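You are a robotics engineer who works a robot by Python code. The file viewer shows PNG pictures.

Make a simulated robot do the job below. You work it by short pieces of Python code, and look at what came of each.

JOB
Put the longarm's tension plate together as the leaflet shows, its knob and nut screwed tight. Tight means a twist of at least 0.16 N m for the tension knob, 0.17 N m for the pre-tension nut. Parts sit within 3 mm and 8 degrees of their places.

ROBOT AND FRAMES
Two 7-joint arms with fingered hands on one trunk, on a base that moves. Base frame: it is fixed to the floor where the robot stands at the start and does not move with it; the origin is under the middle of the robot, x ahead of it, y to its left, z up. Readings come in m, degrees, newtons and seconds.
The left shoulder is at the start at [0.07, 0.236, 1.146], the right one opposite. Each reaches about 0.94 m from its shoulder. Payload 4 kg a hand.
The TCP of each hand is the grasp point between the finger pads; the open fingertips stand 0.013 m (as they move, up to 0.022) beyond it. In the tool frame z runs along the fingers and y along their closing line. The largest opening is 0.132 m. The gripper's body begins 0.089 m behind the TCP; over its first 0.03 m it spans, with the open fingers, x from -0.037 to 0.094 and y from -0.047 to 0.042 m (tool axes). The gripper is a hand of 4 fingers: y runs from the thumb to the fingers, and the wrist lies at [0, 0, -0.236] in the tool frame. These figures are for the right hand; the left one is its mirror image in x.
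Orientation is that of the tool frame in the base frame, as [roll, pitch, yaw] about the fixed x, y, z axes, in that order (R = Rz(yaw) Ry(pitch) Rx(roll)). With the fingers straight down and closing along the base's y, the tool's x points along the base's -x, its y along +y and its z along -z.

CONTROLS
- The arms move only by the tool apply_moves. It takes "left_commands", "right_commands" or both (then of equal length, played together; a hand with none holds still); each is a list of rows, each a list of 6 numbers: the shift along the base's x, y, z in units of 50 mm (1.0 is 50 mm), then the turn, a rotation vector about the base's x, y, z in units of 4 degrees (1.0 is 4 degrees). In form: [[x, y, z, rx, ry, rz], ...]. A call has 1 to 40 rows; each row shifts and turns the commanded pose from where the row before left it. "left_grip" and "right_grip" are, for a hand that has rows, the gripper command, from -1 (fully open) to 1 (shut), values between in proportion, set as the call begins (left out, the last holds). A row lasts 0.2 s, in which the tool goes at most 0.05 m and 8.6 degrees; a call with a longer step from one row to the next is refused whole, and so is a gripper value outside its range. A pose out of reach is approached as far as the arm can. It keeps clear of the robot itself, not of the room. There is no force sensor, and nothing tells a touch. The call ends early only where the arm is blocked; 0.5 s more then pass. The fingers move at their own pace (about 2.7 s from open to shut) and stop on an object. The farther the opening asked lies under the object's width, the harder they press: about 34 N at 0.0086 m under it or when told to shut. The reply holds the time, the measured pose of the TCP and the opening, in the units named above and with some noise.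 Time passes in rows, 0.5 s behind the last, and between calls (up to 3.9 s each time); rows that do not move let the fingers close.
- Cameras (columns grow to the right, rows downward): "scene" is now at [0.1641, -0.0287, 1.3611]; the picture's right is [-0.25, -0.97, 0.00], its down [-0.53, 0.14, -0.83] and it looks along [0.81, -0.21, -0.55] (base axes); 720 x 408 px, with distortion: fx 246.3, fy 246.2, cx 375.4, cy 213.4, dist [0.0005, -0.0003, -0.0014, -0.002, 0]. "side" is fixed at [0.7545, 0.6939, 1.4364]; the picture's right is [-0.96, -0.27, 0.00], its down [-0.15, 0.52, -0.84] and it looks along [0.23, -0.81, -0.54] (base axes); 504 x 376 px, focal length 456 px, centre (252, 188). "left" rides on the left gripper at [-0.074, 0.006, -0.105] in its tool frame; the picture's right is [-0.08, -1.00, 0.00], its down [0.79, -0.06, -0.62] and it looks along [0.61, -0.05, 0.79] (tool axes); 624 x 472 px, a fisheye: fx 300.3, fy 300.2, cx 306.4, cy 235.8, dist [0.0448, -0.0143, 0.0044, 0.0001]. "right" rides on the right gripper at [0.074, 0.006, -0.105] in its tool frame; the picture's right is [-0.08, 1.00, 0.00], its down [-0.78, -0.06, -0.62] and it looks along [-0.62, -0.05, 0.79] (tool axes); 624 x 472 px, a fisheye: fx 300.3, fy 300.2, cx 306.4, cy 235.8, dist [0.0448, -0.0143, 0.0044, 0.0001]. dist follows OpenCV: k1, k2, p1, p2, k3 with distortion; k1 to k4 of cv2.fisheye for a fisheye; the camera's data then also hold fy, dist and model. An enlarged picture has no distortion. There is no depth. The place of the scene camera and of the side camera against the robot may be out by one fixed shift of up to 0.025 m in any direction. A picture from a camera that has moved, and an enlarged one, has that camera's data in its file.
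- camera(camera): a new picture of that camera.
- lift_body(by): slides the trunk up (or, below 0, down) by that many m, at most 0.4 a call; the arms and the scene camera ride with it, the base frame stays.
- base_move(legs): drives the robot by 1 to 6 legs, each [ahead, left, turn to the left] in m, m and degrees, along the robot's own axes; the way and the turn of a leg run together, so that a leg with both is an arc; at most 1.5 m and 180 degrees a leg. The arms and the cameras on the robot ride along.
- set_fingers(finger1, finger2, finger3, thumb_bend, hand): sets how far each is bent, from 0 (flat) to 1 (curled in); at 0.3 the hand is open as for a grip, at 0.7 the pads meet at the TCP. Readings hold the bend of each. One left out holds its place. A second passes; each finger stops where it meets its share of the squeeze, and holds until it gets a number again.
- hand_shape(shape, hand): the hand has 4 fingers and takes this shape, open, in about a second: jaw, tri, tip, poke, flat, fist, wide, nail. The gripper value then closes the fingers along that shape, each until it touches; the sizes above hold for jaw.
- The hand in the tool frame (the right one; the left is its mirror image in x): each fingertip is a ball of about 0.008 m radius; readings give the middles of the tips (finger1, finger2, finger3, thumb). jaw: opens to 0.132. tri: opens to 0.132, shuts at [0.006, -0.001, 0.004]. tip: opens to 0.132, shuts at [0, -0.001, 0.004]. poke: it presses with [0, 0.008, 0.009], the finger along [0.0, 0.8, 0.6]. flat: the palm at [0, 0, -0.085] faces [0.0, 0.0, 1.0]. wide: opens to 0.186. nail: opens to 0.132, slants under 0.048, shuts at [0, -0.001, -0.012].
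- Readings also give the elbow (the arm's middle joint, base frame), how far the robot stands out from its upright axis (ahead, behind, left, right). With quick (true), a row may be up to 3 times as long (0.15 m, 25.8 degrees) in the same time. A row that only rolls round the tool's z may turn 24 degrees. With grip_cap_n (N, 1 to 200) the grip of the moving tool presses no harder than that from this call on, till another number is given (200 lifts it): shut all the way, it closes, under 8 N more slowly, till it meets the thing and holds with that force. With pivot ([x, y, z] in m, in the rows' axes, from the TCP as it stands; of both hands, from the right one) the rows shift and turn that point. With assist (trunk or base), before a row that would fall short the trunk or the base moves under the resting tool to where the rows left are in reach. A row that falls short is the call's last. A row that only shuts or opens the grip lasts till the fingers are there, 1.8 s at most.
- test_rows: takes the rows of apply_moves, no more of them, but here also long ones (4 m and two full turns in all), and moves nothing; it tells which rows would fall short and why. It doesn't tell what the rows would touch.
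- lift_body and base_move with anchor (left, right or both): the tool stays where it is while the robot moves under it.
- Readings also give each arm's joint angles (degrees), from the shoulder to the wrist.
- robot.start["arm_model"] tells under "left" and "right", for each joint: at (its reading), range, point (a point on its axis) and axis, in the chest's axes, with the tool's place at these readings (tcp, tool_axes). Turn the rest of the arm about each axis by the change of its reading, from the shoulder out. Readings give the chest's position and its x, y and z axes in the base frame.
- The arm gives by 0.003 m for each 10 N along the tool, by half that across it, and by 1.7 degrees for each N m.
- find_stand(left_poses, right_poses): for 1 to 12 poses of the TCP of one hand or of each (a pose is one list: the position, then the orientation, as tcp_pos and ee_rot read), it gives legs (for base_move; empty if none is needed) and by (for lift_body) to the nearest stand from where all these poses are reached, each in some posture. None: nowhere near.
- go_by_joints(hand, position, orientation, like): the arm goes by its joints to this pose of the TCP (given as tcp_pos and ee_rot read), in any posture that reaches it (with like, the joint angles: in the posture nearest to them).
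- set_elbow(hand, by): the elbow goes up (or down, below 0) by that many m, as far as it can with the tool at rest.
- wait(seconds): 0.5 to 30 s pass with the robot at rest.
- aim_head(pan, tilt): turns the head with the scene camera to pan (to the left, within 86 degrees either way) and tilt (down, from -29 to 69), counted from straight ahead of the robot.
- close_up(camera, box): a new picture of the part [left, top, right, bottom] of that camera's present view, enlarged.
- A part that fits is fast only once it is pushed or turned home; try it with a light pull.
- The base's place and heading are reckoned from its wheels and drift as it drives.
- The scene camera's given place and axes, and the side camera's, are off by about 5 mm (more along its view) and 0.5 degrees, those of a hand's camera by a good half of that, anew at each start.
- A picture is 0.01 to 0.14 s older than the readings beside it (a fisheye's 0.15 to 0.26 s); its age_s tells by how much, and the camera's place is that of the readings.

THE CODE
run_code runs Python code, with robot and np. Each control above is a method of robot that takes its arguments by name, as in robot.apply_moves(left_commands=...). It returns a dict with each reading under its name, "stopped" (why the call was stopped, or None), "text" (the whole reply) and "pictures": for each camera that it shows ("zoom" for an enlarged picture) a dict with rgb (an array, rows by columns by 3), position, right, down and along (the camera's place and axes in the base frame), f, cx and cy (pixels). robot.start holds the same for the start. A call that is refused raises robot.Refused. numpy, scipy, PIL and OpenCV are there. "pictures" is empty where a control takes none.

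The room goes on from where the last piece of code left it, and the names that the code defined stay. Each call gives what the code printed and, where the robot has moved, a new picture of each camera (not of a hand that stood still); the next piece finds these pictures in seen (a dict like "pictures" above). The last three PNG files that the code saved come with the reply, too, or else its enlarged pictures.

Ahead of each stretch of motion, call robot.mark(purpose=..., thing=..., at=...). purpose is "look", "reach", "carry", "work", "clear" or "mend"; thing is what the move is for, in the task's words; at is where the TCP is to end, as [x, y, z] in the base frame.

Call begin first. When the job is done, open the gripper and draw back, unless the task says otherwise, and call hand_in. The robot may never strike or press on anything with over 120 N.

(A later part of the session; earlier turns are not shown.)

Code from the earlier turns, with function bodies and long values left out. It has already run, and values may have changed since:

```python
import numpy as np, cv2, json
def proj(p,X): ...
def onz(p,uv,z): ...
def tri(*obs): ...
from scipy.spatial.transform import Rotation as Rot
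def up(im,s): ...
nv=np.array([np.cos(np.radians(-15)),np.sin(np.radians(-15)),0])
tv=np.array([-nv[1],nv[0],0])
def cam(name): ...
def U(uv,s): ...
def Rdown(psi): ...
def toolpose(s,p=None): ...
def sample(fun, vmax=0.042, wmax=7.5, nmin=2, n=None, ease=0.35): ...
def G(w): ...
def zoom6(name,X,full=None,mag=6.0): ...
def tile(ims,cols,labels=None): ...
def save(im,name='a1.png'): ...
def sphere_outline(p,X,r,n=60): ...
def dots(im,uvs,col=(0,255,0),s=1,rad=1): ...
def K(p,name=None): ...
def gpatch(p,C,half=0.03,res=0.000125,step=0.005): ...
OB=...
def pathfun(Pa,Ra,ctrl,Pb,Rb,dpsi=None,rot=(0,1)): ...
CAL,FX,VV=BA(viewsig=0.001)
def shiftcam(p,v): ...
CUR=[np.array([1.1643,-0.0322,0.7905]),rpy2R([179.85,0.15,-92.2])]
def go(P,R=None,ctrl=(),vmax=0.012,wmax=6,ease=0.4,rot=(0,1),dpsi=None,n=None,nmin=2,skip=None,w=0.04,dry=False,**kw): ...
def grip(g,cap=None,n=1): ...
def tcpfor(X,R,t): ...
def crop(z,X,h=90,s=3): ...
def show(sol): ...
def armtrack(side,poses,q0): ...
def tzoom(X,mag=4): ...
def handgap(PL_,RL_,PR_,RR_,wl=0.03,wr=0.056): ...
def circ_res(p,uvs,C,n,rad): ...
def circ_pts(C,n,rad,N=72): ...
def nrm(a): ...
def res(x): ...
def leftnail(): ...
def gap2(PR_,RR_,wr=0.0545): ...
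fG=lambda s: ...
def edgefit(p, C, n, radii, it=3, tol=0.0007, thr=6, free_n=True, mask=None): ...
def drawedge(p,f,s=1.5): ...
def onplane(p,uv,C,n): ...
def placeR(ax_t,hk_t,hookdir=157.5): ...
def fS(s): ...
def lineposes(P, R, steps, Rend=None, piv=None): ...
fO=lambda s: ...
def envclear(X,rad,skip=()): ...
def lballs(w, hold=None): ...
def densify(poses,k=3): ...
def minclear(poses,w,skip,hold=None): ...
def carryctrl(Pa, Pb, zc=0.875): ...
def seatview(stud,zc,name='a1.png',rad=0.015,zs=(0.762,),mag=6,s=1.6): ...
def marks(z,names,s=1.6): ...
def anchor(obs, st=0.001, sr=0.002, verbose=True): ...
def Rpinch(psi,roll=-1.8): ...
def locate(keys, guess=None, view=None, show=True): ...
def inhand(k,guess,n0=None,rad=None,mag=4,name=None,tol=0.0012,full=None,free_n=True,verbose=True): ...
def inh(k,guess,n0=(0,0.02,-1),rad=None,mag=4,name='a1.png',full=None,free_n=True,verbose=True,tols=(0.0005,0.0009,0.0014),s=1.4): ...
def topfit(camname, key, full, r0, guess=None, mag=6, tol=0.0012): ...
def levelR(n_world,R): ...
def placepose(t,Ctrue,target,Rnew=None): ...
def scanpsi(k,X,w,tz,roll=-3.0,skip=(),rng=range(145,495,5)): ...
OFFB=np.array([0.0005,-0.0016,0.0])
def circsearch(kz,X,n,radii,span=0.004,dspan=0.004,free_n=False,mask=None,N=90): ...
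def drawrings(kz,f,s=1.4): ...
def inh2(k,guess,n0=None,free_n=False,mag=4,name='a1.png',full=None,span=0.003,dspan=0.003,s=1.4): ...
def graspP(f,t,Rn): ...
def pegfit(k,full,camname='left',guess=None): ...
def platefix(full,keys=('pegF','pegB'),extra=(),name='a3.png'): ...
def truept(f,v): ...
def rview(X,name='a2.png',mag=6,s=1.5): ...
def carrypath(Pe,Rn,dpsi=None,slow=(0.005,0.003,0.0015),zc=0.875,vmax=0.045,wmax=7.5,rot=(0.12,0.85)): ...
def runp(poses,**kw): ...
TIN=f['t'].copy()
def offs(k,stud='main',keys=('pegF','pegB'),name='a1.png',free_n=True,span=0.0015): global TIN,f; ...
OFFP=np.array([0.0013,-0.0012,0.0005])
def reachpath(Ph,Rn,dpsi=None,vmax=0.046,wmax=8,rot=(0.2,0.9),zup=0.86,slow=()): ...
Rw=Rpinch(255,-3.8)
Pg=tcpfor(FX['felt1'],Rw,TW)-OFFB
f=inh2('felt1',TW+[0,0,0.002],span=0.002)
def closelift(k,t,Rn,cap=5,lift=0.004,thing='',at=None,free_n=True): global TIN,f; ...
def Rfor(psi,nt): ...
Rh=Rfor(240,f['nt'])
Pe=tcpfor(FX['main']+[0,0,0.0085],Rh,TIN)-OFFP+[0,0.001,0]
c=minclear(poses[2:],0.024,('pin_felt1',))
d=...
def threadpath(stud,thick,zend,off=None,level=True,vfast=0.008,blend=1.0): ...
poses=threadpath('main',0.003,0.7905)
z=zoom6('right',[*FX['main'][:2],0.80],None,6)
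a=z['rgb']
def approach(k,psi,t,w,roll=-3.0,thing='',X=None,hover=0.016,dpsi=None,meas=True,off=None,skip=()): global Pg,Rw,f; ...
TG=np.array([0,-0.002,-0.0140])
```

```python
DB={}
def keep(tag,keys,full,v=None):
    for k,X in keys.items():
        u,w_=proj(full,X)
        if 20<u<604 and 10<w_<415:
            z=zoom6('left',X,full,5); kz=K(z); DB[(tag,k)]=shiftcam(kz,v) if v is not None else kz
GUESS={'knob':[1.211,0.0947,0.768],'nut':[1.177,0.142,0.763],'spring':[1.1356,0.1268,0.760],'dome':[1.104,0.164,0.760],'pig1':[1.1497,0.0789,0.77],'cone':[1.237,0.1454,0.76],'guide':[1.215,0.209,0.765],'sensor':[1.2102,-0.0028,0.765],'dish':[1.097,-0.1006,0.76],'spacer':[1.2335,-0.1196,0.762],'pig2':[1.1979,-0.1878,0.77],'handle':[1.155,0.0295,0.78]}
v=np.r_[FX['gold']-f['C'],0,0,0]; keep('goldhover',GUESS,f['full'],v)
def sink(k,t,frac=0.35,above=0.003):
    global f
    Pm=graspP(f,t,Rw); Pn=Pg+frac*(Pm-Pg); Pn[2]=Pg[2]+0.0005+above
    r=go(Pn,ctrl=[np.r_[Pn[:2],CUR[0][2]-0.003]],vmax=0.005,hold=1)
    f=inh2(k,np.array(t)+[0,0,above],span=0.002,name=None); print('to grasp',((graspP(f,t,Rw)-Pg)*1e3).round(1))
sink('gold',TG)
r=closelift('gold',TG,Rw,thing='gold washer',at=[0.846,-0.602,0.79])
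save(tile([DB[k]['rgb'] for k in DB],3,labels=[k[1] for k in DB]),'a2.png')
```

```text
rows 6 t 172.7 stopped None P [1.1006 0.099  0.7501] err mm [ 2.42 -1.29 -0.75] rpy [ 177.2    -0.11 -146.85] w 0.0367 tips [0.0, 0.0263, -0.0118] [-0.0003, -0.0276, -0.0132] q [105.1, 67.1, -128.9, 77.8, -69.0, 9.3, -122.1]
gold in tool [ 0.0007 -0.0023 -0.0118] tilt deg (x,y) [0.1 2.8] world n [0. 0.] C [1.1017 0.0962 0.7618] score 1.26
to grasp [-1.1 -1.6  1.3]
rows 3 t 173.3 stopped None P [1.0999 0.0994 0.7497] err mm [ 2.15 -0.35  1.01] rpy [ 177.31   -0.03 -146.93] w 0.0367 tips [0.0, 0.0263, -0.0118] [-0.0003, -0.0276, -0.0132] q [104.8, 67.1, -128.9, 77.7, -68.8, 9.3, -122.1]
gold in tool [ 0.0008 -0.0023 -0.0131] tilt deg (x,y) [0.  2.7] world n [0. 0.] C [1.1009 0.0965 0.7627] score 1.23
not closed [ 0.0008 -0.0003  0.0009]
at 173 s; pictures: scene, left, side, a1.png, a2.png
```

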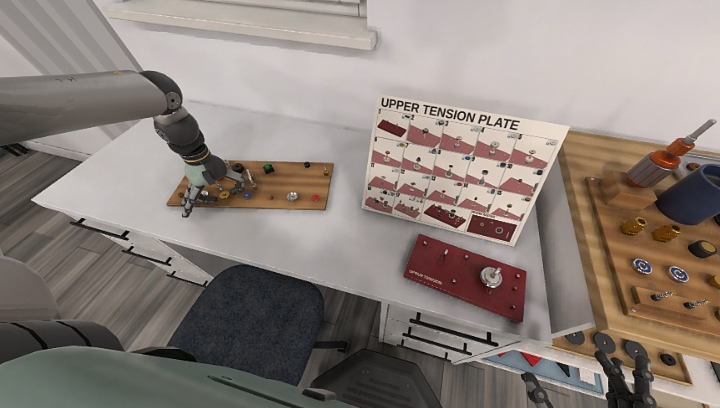

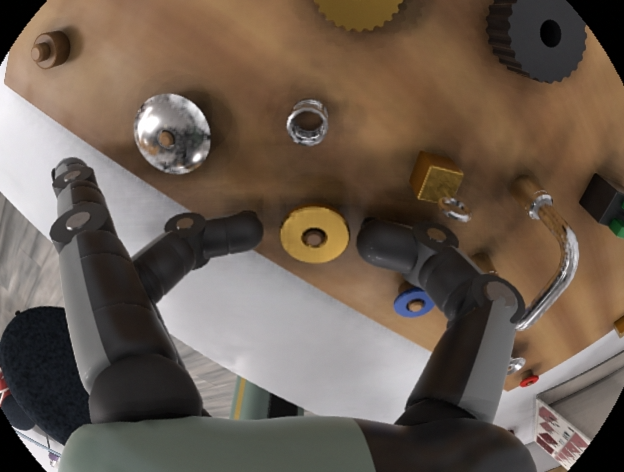

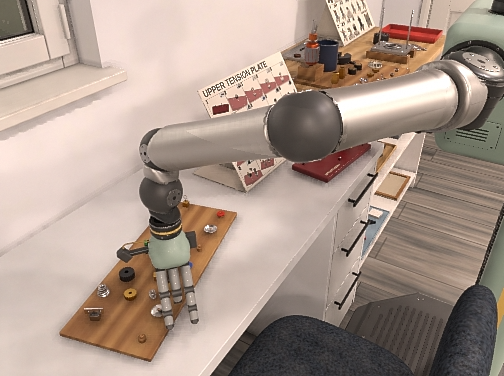

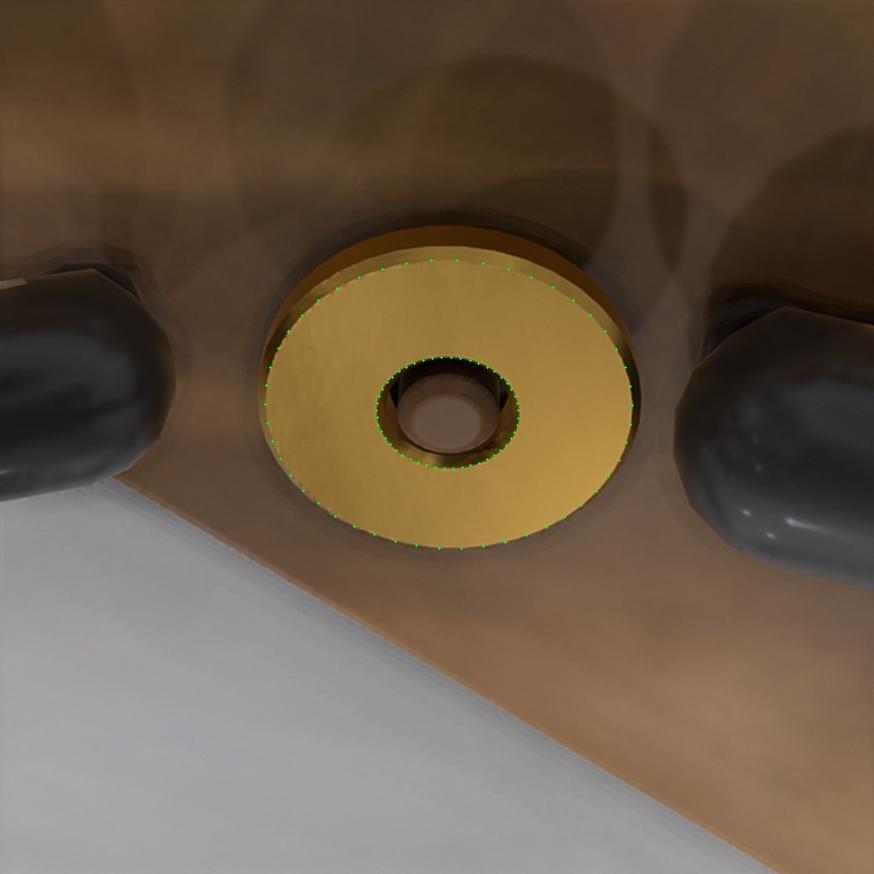

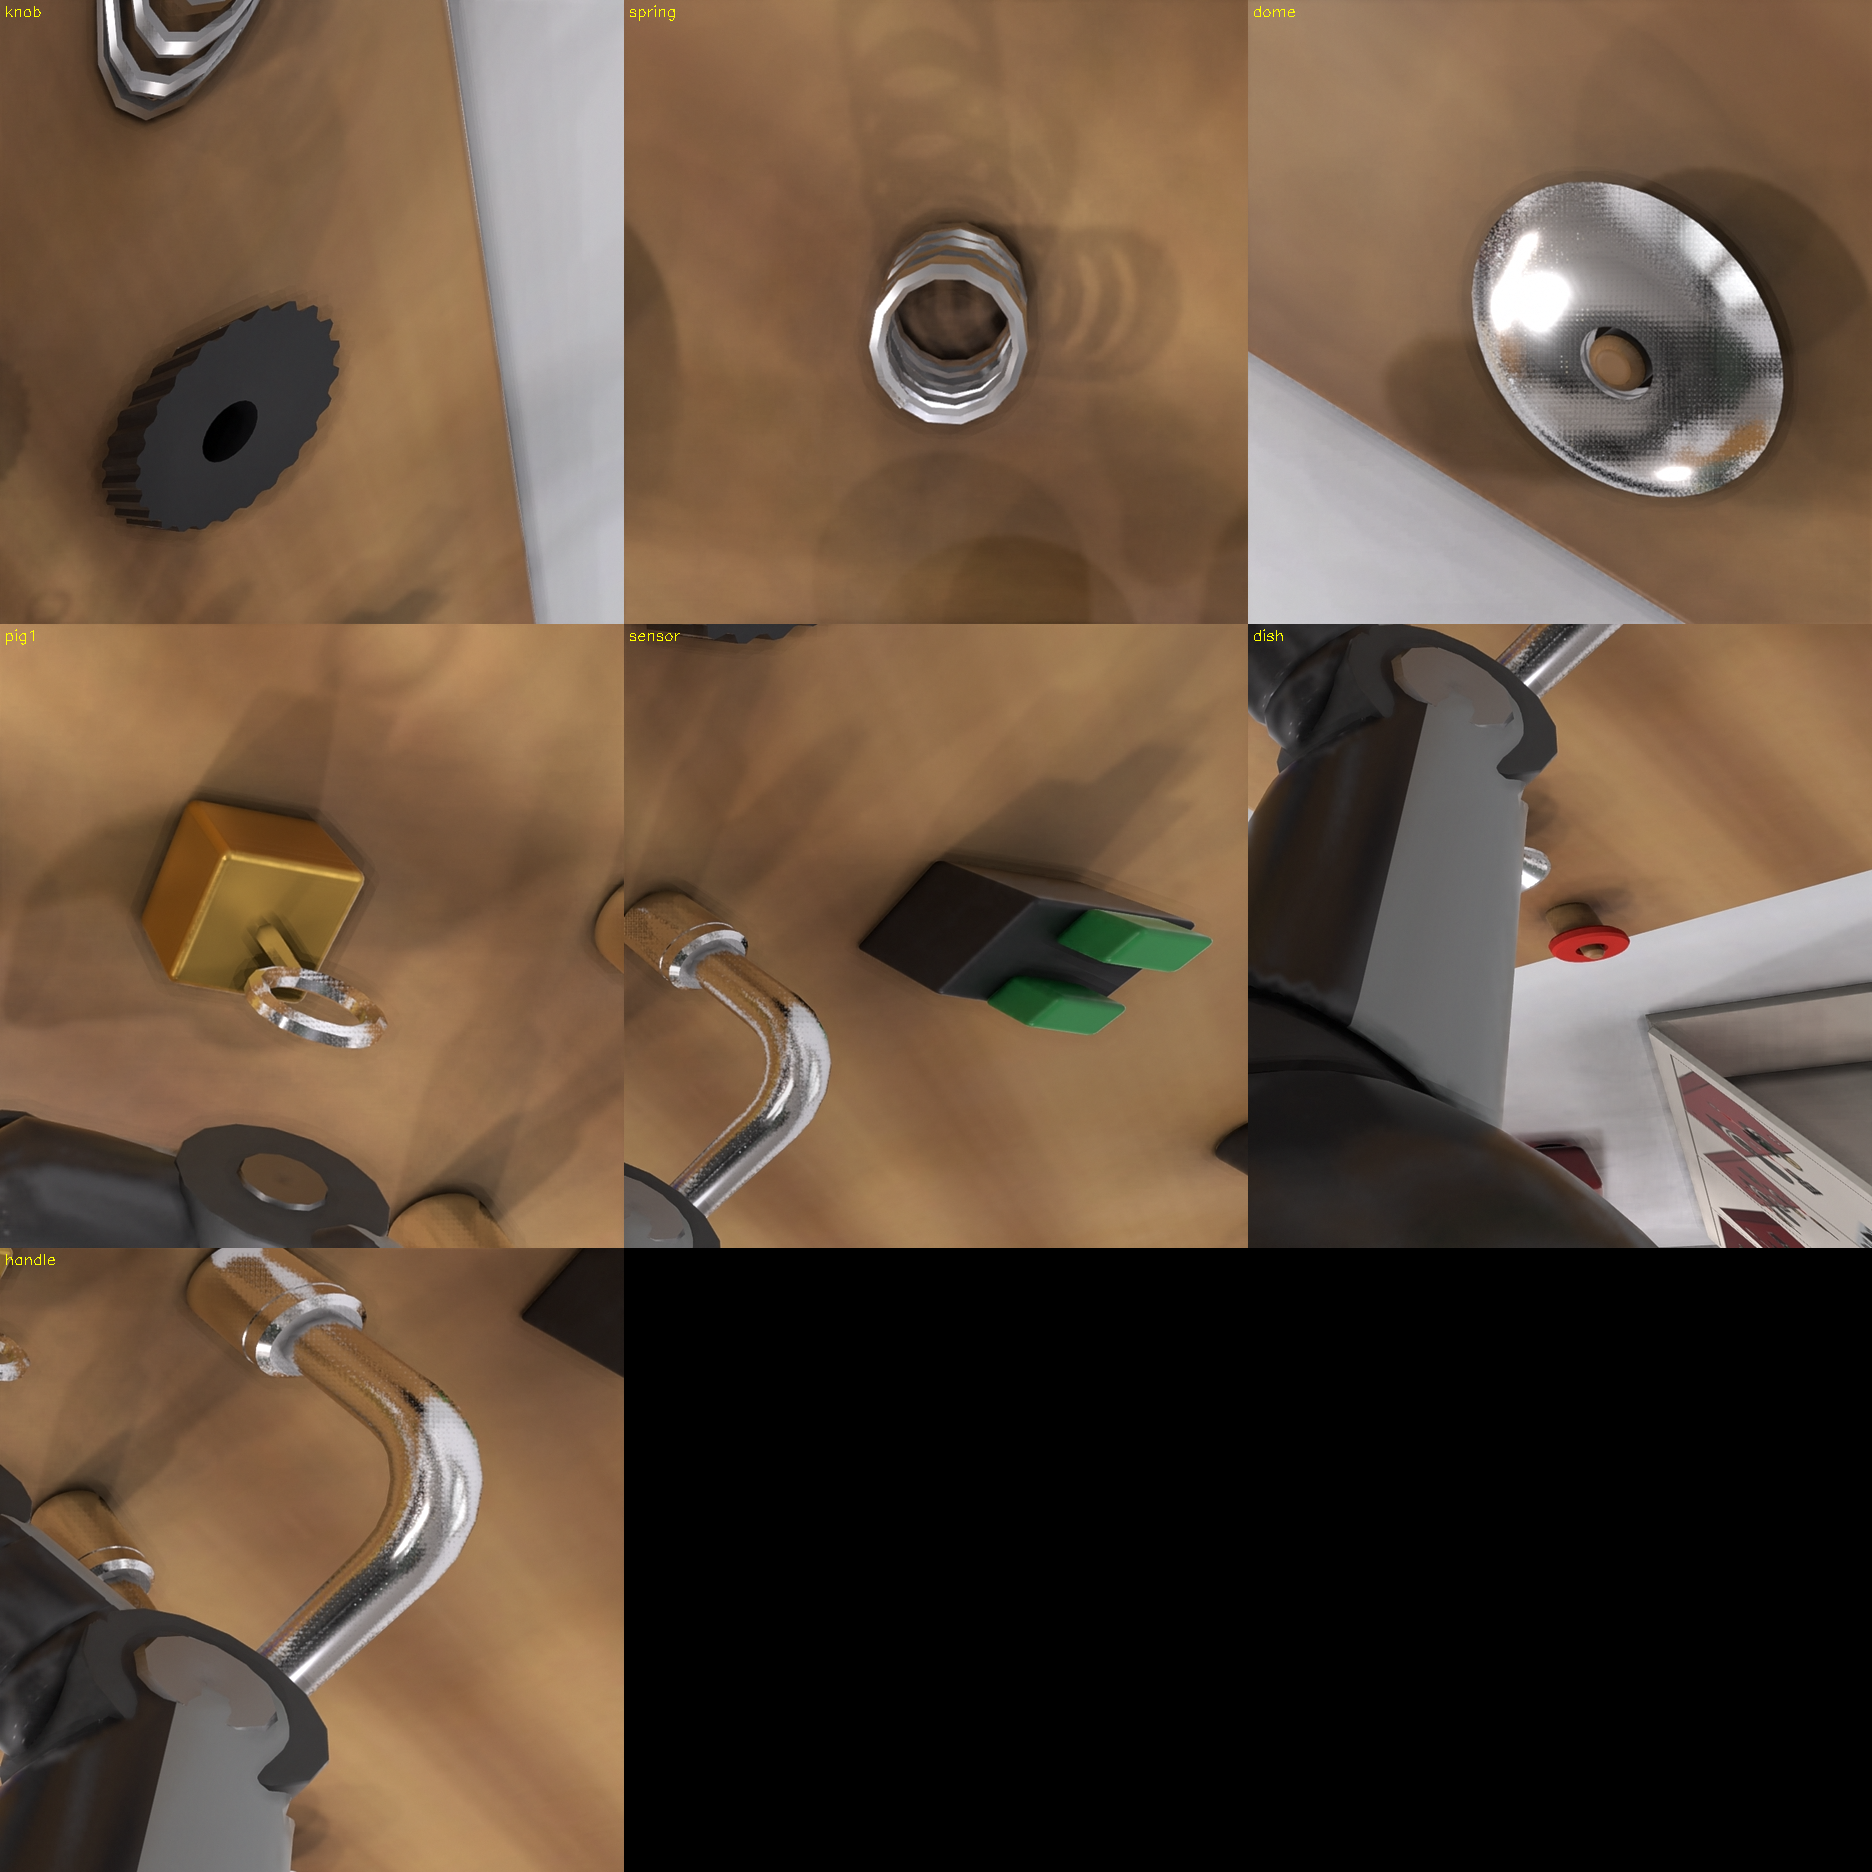

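```python
keep('goldgrip',GUESS,f['full'],np.r_[FX['gold']-f['C'],0,0,0])
TG=np.array([0,-0.002,-0.0145])
r=closelift('gold',TG,Rw,thing='gold washer',at=[0.846,-0.602,0.79],cap=6)
```

```text
rows 3 t 174.0 stopped None P [1.0992 0.0984 0.7468] err mm [ 1.99 -0.8  -0.46] rpy [ 177.19   -0.01 -147.11] w 0.0367 tips [0.0, 0.0263, -0.0118] [-0.0003, -0.0276, -0.0132] q [104.7, 67.2, -128.8, 78.0, -68.6, 9.1, -121.9]
gold in tool [-0.0005 -0.0015 -0.0148] tilt deg (x,y) [0.  2.8] world n [0. 0.] C [1.1009 0.0968 0.7615] score 1.25
t 175.7 stopped None w 0.023 tips [0.0003, 0.0182, -0.0109] [0.0009, -0.0231, -0.0128] [1.0985, 0.0979, 0.7484] [177.0, 0.0, -147.0]
rows 3 t 176.8 stopped None P [1.0992 0.0987 0.7505] err mm [ 1.98 -0.46 -0.77] rpy [ 177.16   -0.08 -147.07] w 0.0219 tips [0.0003, 0.0182, -0.0109] [-0.0006, -0.0224, -0.0124] q [105.2, 67.4, -128.7, 78.2, -69.3, 9.1, -122.0]
gold in tool [-0.0019 -0.0019 -0.0141] tilt deg (x,y) [0.2 1.4] world n [ 0.7 -1.3] C [1.1022 0.0976 0.7645] score 1.11
at 177 s; pictures: scene, left, side, a1.png
```

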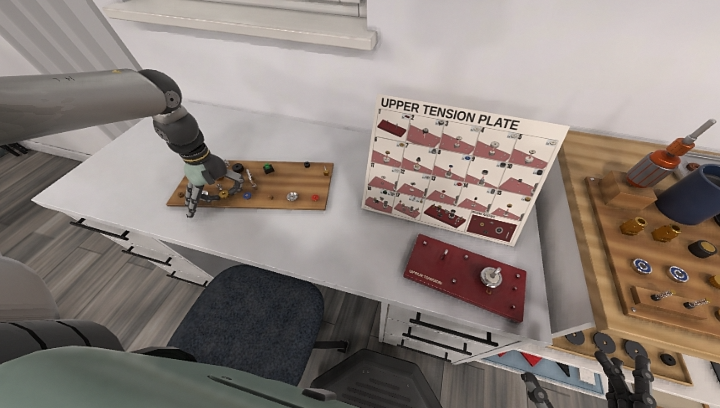

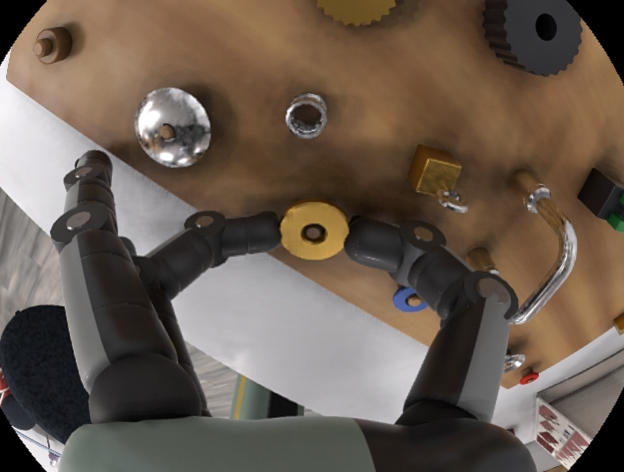

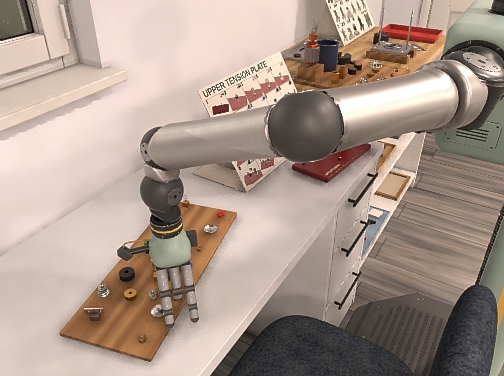

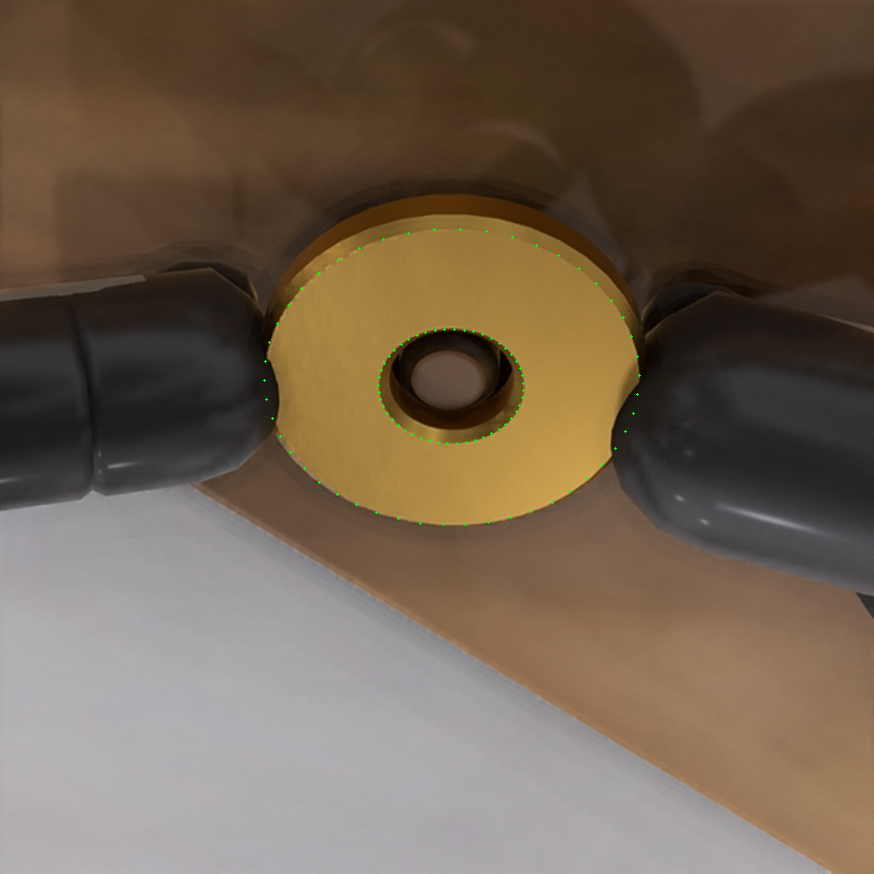

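```python
def carry(k,stud,thick,psi=240,w=0.024,keys=('pegF','pegB'),meas=True,gap=0.0055,dpsi=None,nt=None):
    global d
    OB.pop(k,None)
    Rh=Rfor(psi,f['nt'] if nt is None else nt); Pe=tcpfor(FX[stud]+[0,0,thick+gap],Rh,TIN)-OFFP+[0,0.001,0]
    poses=carrypath(Pe,Rh,slow=(0.005,0.0035,0.0025,0.0015),dpsi=dpsi); c=minclear(poses[3:],w,('pin_'+k,)); print(len(poses),c)
    if c[0]<0.002: print('NOT RUN'); return None
    r=runp(poses,hold=1)
    if r and meas: d=offs(k,stud,keys,span=0.0025); rview(FX[stud])
    return r
r=carry('gold','main',0.004)
```

```text
27 (0.0046, 'main')
rows 27 t 183.0 stopped None P [ 0.8466 -0.6043  0.8254] err mm [ 2.25 -1.62  0.94] rpy [ 178.95   -0.04 -119.99] w 0.0003 tips [0.0003, 0.0044, -0.0107] [0.0007, -0.0093, -0.0138] q [106.1, -17.6, -108.4, 83.1, -68.4, 19.0, -3.9]
gold in tool [-0.0003 -0.0027 -0.0132] tilt deg (x,y) [10.8  2.1] world n [-6.3 -8.8] C [ 0.8493 -0.6056  0.8385] score 0.36
anchor [-1.65 -1.59 -0.32] [-0.01  0.01  0.03] res [0.5 0.4]
off mm [-0.84 -2.86  8.75] OFF [ 0.53 -3.22  0.66] read-cmd [ 1.4 -2.3  1.3]
at 183 s; pictures: scene, right, left, side, a1.png, a2.png
```

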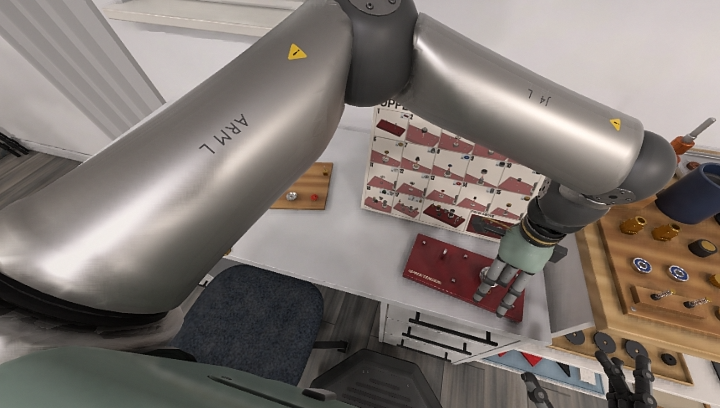

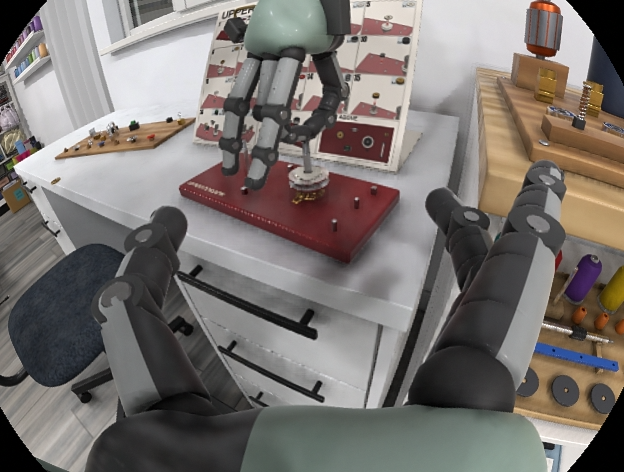

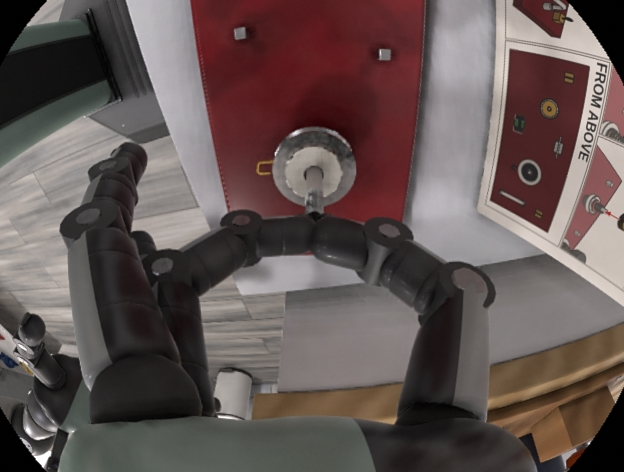

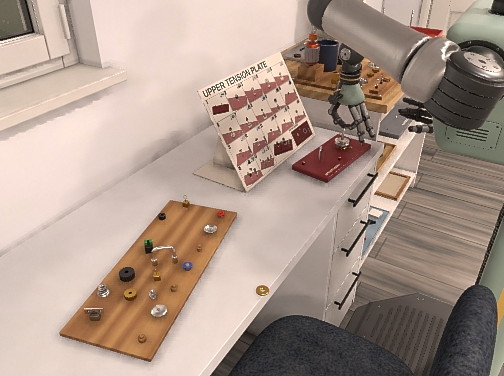

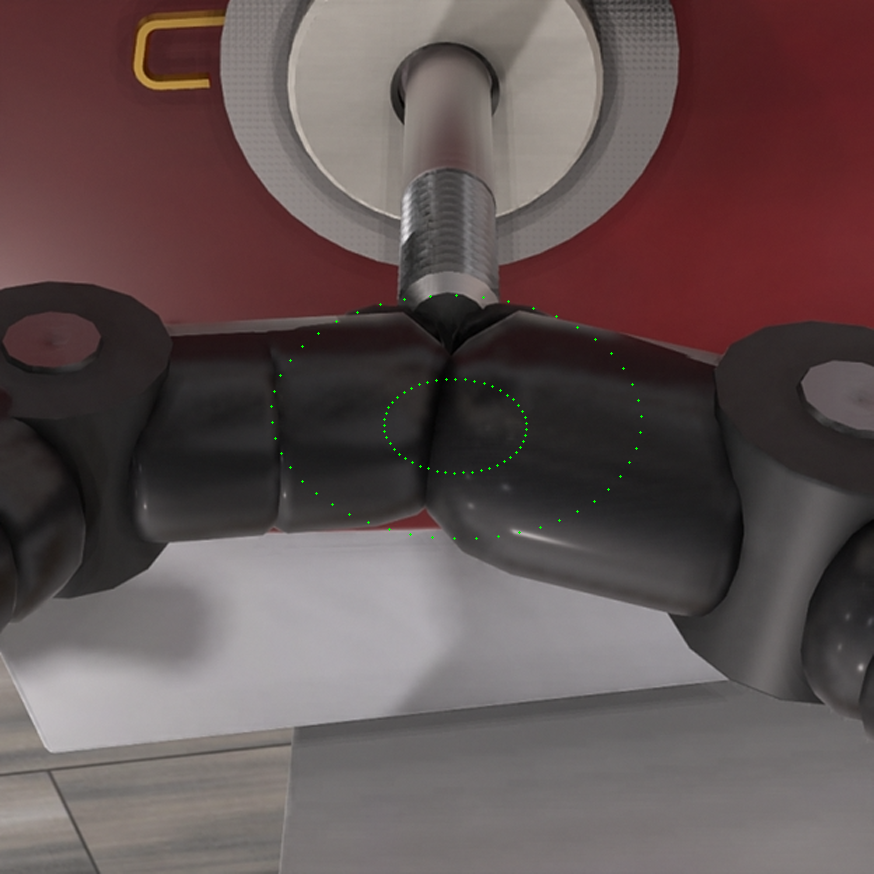

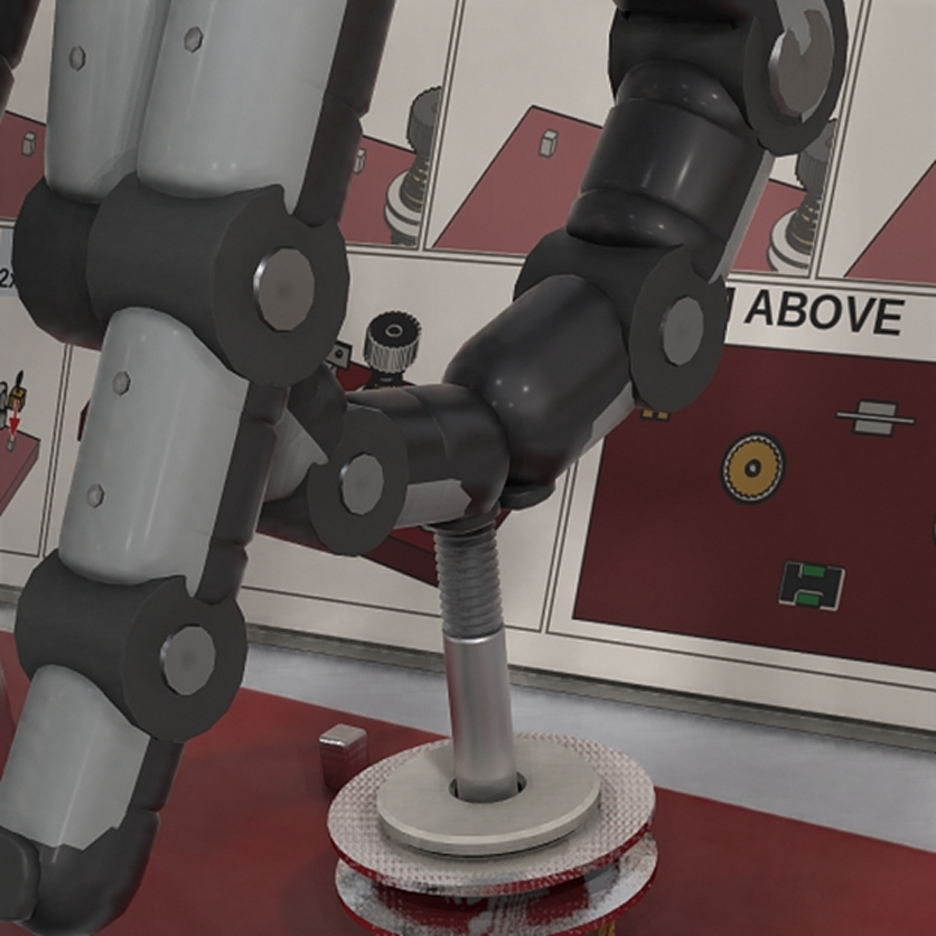

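```python
fs=cam('side'); fs['cam']='side'; X=onz(K(fs),(263,291),0.744); print(X, X@nv)
z1=zoom6('side',X,fs,6); z2=zoom6('right',X,None,6)
save(tile([crop(z1,X,90,4),crop(z2,X,90,4)],2),'a1.png')
save(gpatch(K(z1),np.r_[X[:2],0.745],0.04,0.000125,0.01),'a2.png')
print(nv,tv)
```

```text
[0.9268 0.0446 0.744 ] 0.8836866765478136
[ 0.9659 -0.2588  0.    ] [0.2588 0.9659 0.    ]
at 183 s; pictures: a1.png, a2.png
```

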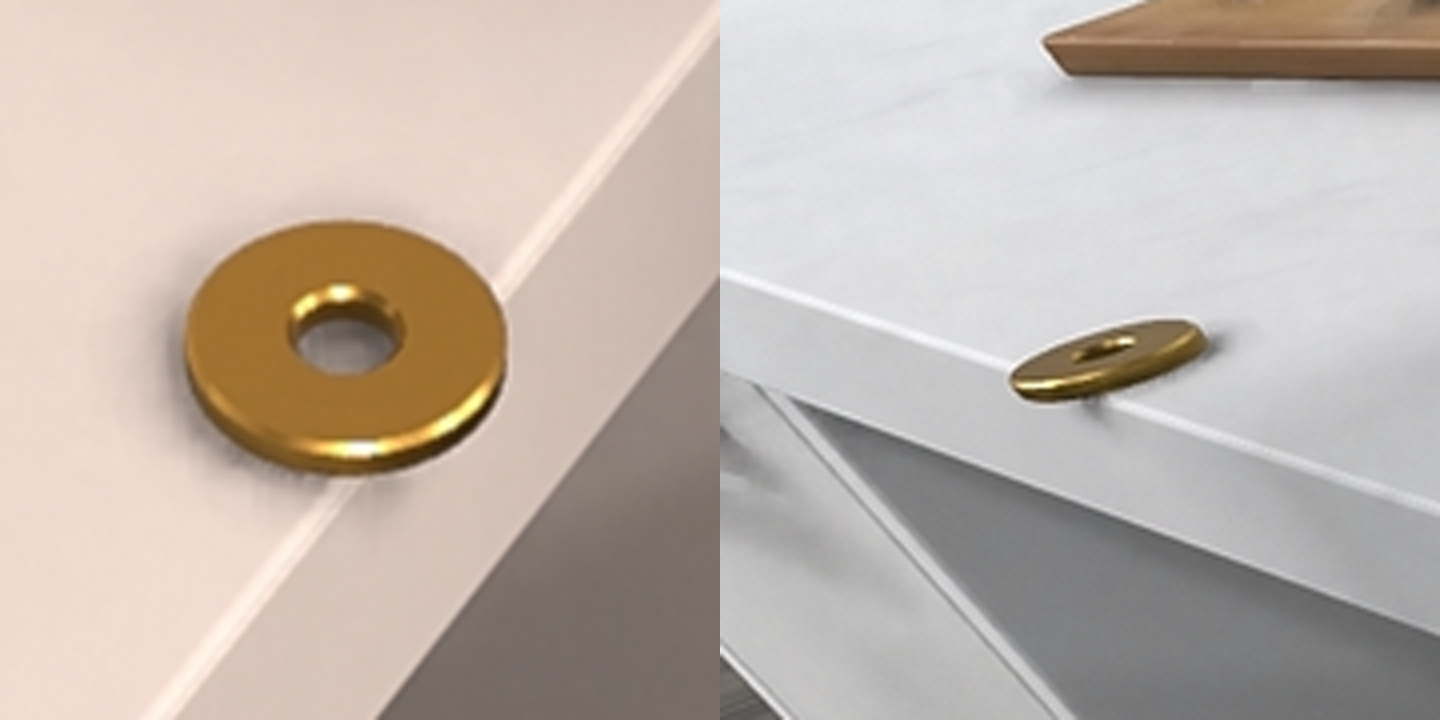

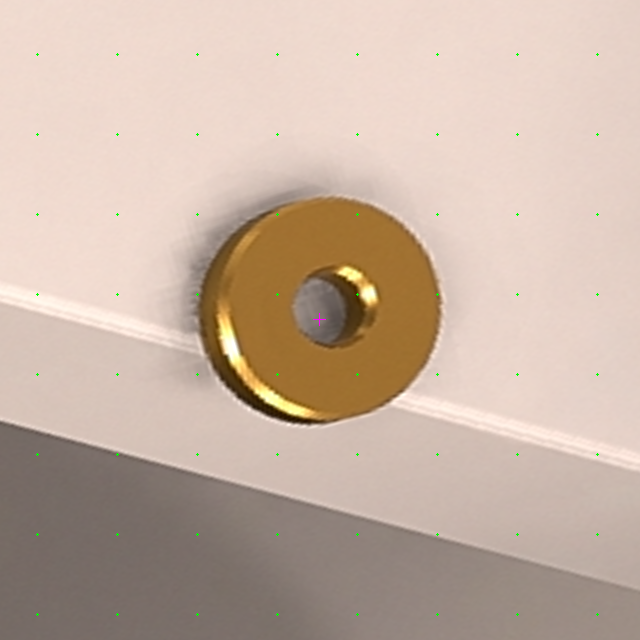

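```python
GX=np.array([0.9283,0.0428,0.745])
robot.mark(purpose='mend',thing='gold washer',at=[0.928,0.043,0.74])
r=go(CUR[0]+[0,0,0.016],vmax=0.008,grip=G(0.038),hold=2)
full=cam('left'); Pt,Rt=toolpose('left',full)
ts=topfit('left','main',full,0.003)
v=platefix(full,extra=[(ts['kz'],ts['uv'],FX['main'],0.00015)],name=None)
tf=np.array(r['left_fingertips'][1]); tt=np.array(r['left_fingertips'][3]); print(tf,tt)
ZL=[shiftcam(K(zoom6('left',Pt+Rt@t,full,6)),v) for t in (tf,tt)]
Ptr,Rtr=toolpose('left',shiftcam(full,v)); print(Ptr-Pt)
fr=cam('right'); zr=K(zoom6('right',FX['main']+[0,0,0.012],fr,6))
save(tile([ZL[0]['rgb'],ZL[1]['rgb']],2),'a1.png'); save(up(zr['rgb'],2),'a2.png')
```

```text
rows 6 t 184.3 stopped None P [ 0.8474 -0.604   0.8391] err mm [ 3.05 -1.35 -1.27] rpy [ 178.86   -0.04 -119.79] w 0.0351 tips [0.0, 0.027, -0.011] [0.0009, -0.0288, -0.0122] q [107.5, -17.1, -107.1, 83.6, -69.5, 20.1, -3.9]
anchor [-1.77  0.47  0.2 ] [-0.01 -0.02 -0.05] res [0.5 0.2 0.7]
[ 0.     0.027 -0.011] [ 0.0009 -0.0288 -0.0122]
[-0.0018  0.0005  0.0002]
at 184 s; pictures: scene, left, side, a1.png, a2.png
```

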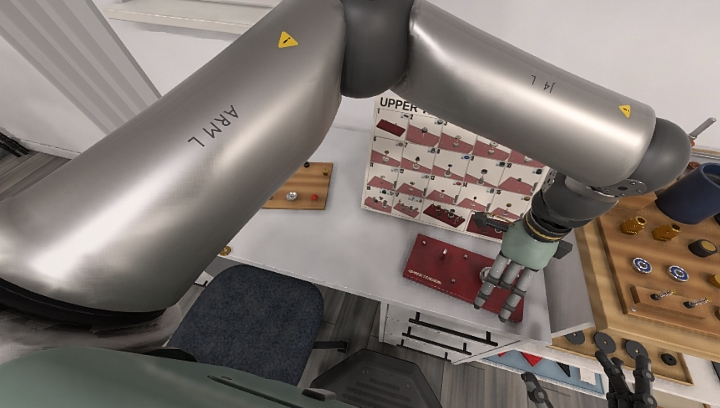

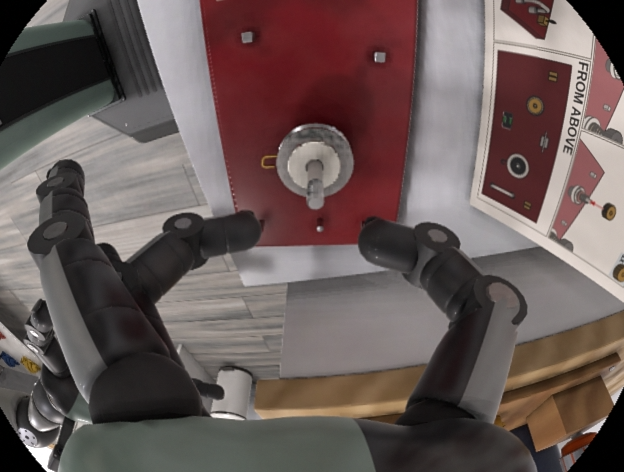

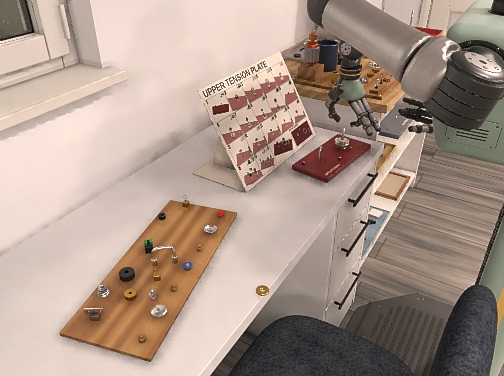

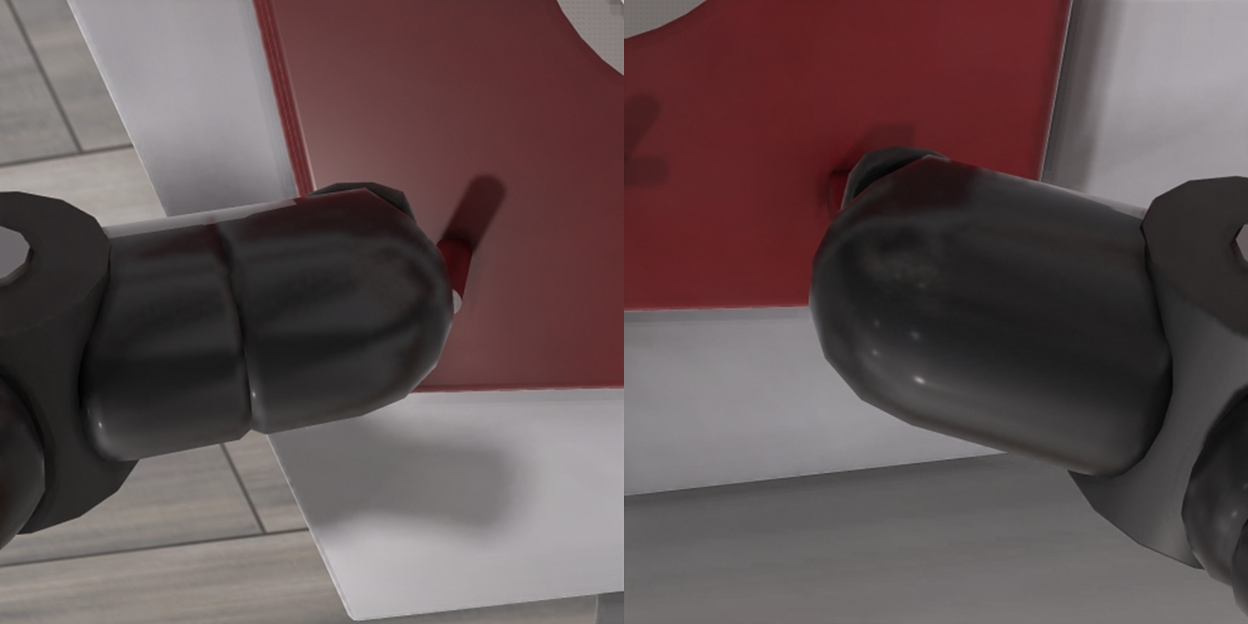

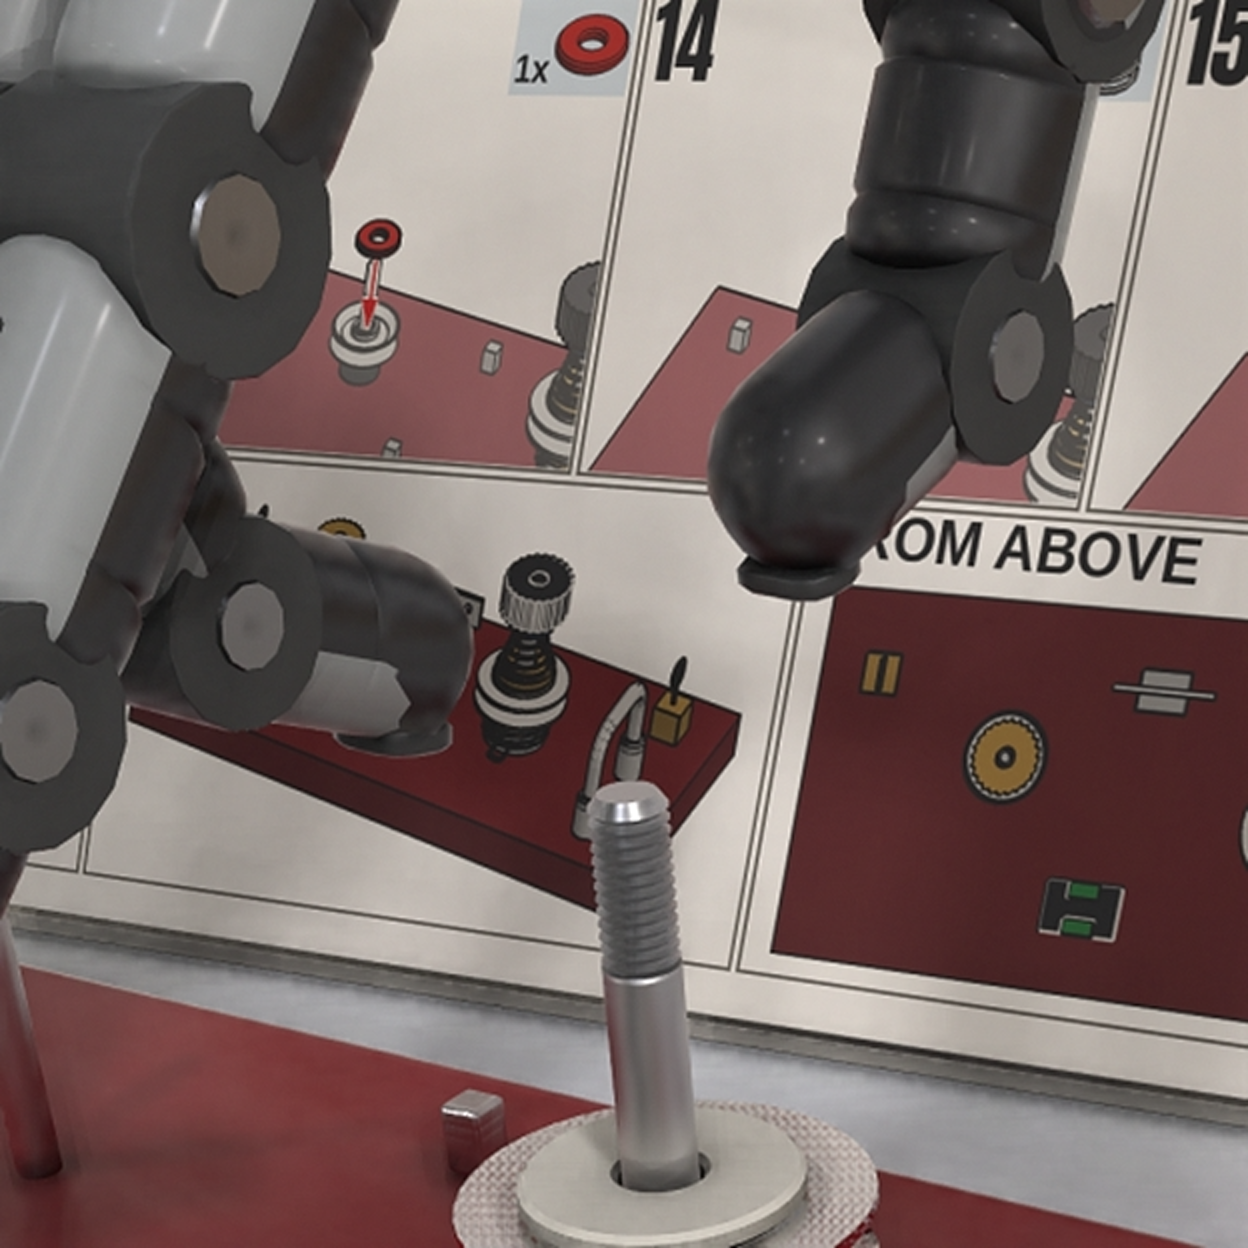

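```python
vr=anchor([(zr,U((630,794),2),FX['main'],0.0001),(zr,U((473,1103),2),FX['pegB'],0.0002)],st=0.002,sr=0.0015); zra=shiftcam(zr,vr)
ims=[]; imr=up(zr['rgb'],2)
for zl,uvl,uvr,t,rr in ((ZL[0],(345,305),(388,642),tf,0.0076),(ZL[1],(317,293),(796,470),tt,0.009)):
    X,e=tri((zl,uvl),(zra,U(uvr,2))); print('tool',Rtr.T@(X-Ptr),'reading',t,e)
    im=zl['rgb'].copy(); dots(im,sphere_outline(zl,X,rr,40)); ims.append(im); dots(imr,sphere_outline(zra,X,rr,40),s=2,rad=2)
save(tile(ims,2),'a1.png'); save(imr[300:850,200:1000],'a2.png')
```

```text
anchor [ 0.42 -0.11 -0.41] [ 0.01 -0.01 -0.  ] res [0.2 0.3]
tool [ 0.0004  0.0259 -0.0121] reading [ 0.     0.027 -0.011] [0.0001, 0.0001]
tool [-0.0002 -0.0285 -0.0137] reading [ 0.0009 -0.0288 -0.0122] [0.0005, 0.0005]
at 184 s; pictures: a1.png, a2.png
```

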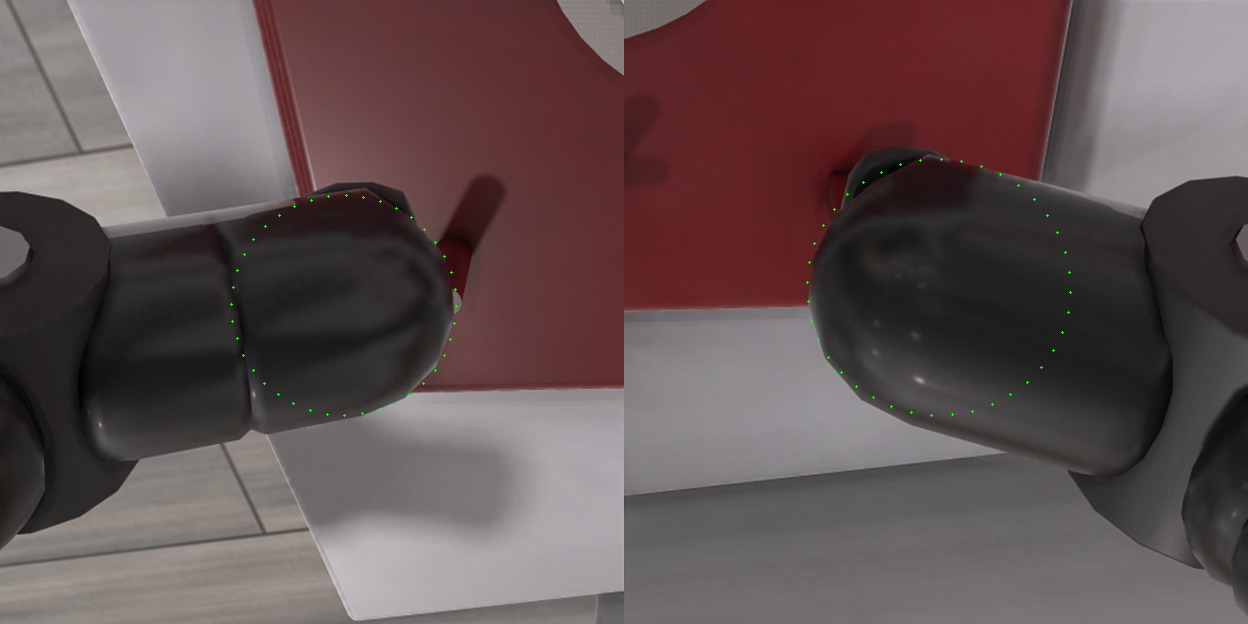

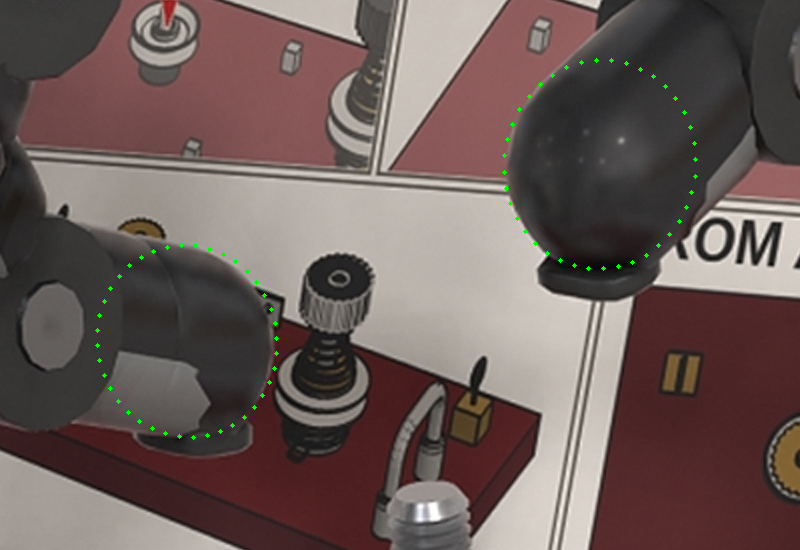

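```python
FX['goldped']=FX['gold'].copy(); FX['gold']=GX.copy()
TN=np.array([0,0.0015,-0.0067])
Rw=Rpinch(255,0); Pg=tcpfor(GX,Rw,TN)-OFFB; Ph=Pg+[0,0,0.018]
ctrl=[np.r_[CUR[0][:2],0.87],[0.90,-0.45,0.88],[0.93,-0.1,0.87],np.r_[Ph[:2],0.85],np.r_[Ph[:2],0.80]]
poses=sample(pathfun(CUR[0],CUR[1],[np.array(c) for c in ctrl],Ph+[0,0,0.0087],Rw),vmax=0.046,wmax=8,ease=0.28)
for d_ in (0.005,0.0025,0.0012): poses.append((poses[-1][0]-[0,0,d_],Rw))
c=minclear(poses,0.038,()); print(len(poses),c)
if c[0]>0.005:
    r=runp(poses,hold=1)
    if r: f=inh2('gold',TN+[0,0,0.018],span=0.005,dspan=0.004); print('to grasp',((graspP(f,TN,Rw)-Pg)*1e3).round(1))
```

```text
22 (0.0153, 'desk')
NOT RUN left hand would fall short: row 15, 16 (row 15: joint 3, 5 at its end (1 is at the shoulder); short by 0.035 m and 1.0 degrees; another posture of the arm reaches the last pose; with assist the robot looks for a place from which the rows are in reach)
left fingertips at the last pose, as now bent (base frame): [[0.838, 0.091, 0.768], [0.904, 0.049, 0.768], [0.828, 0.046, 0.766], [0.959, 0.035, 0.769]]
at 184 s; pictures: scene, side
```

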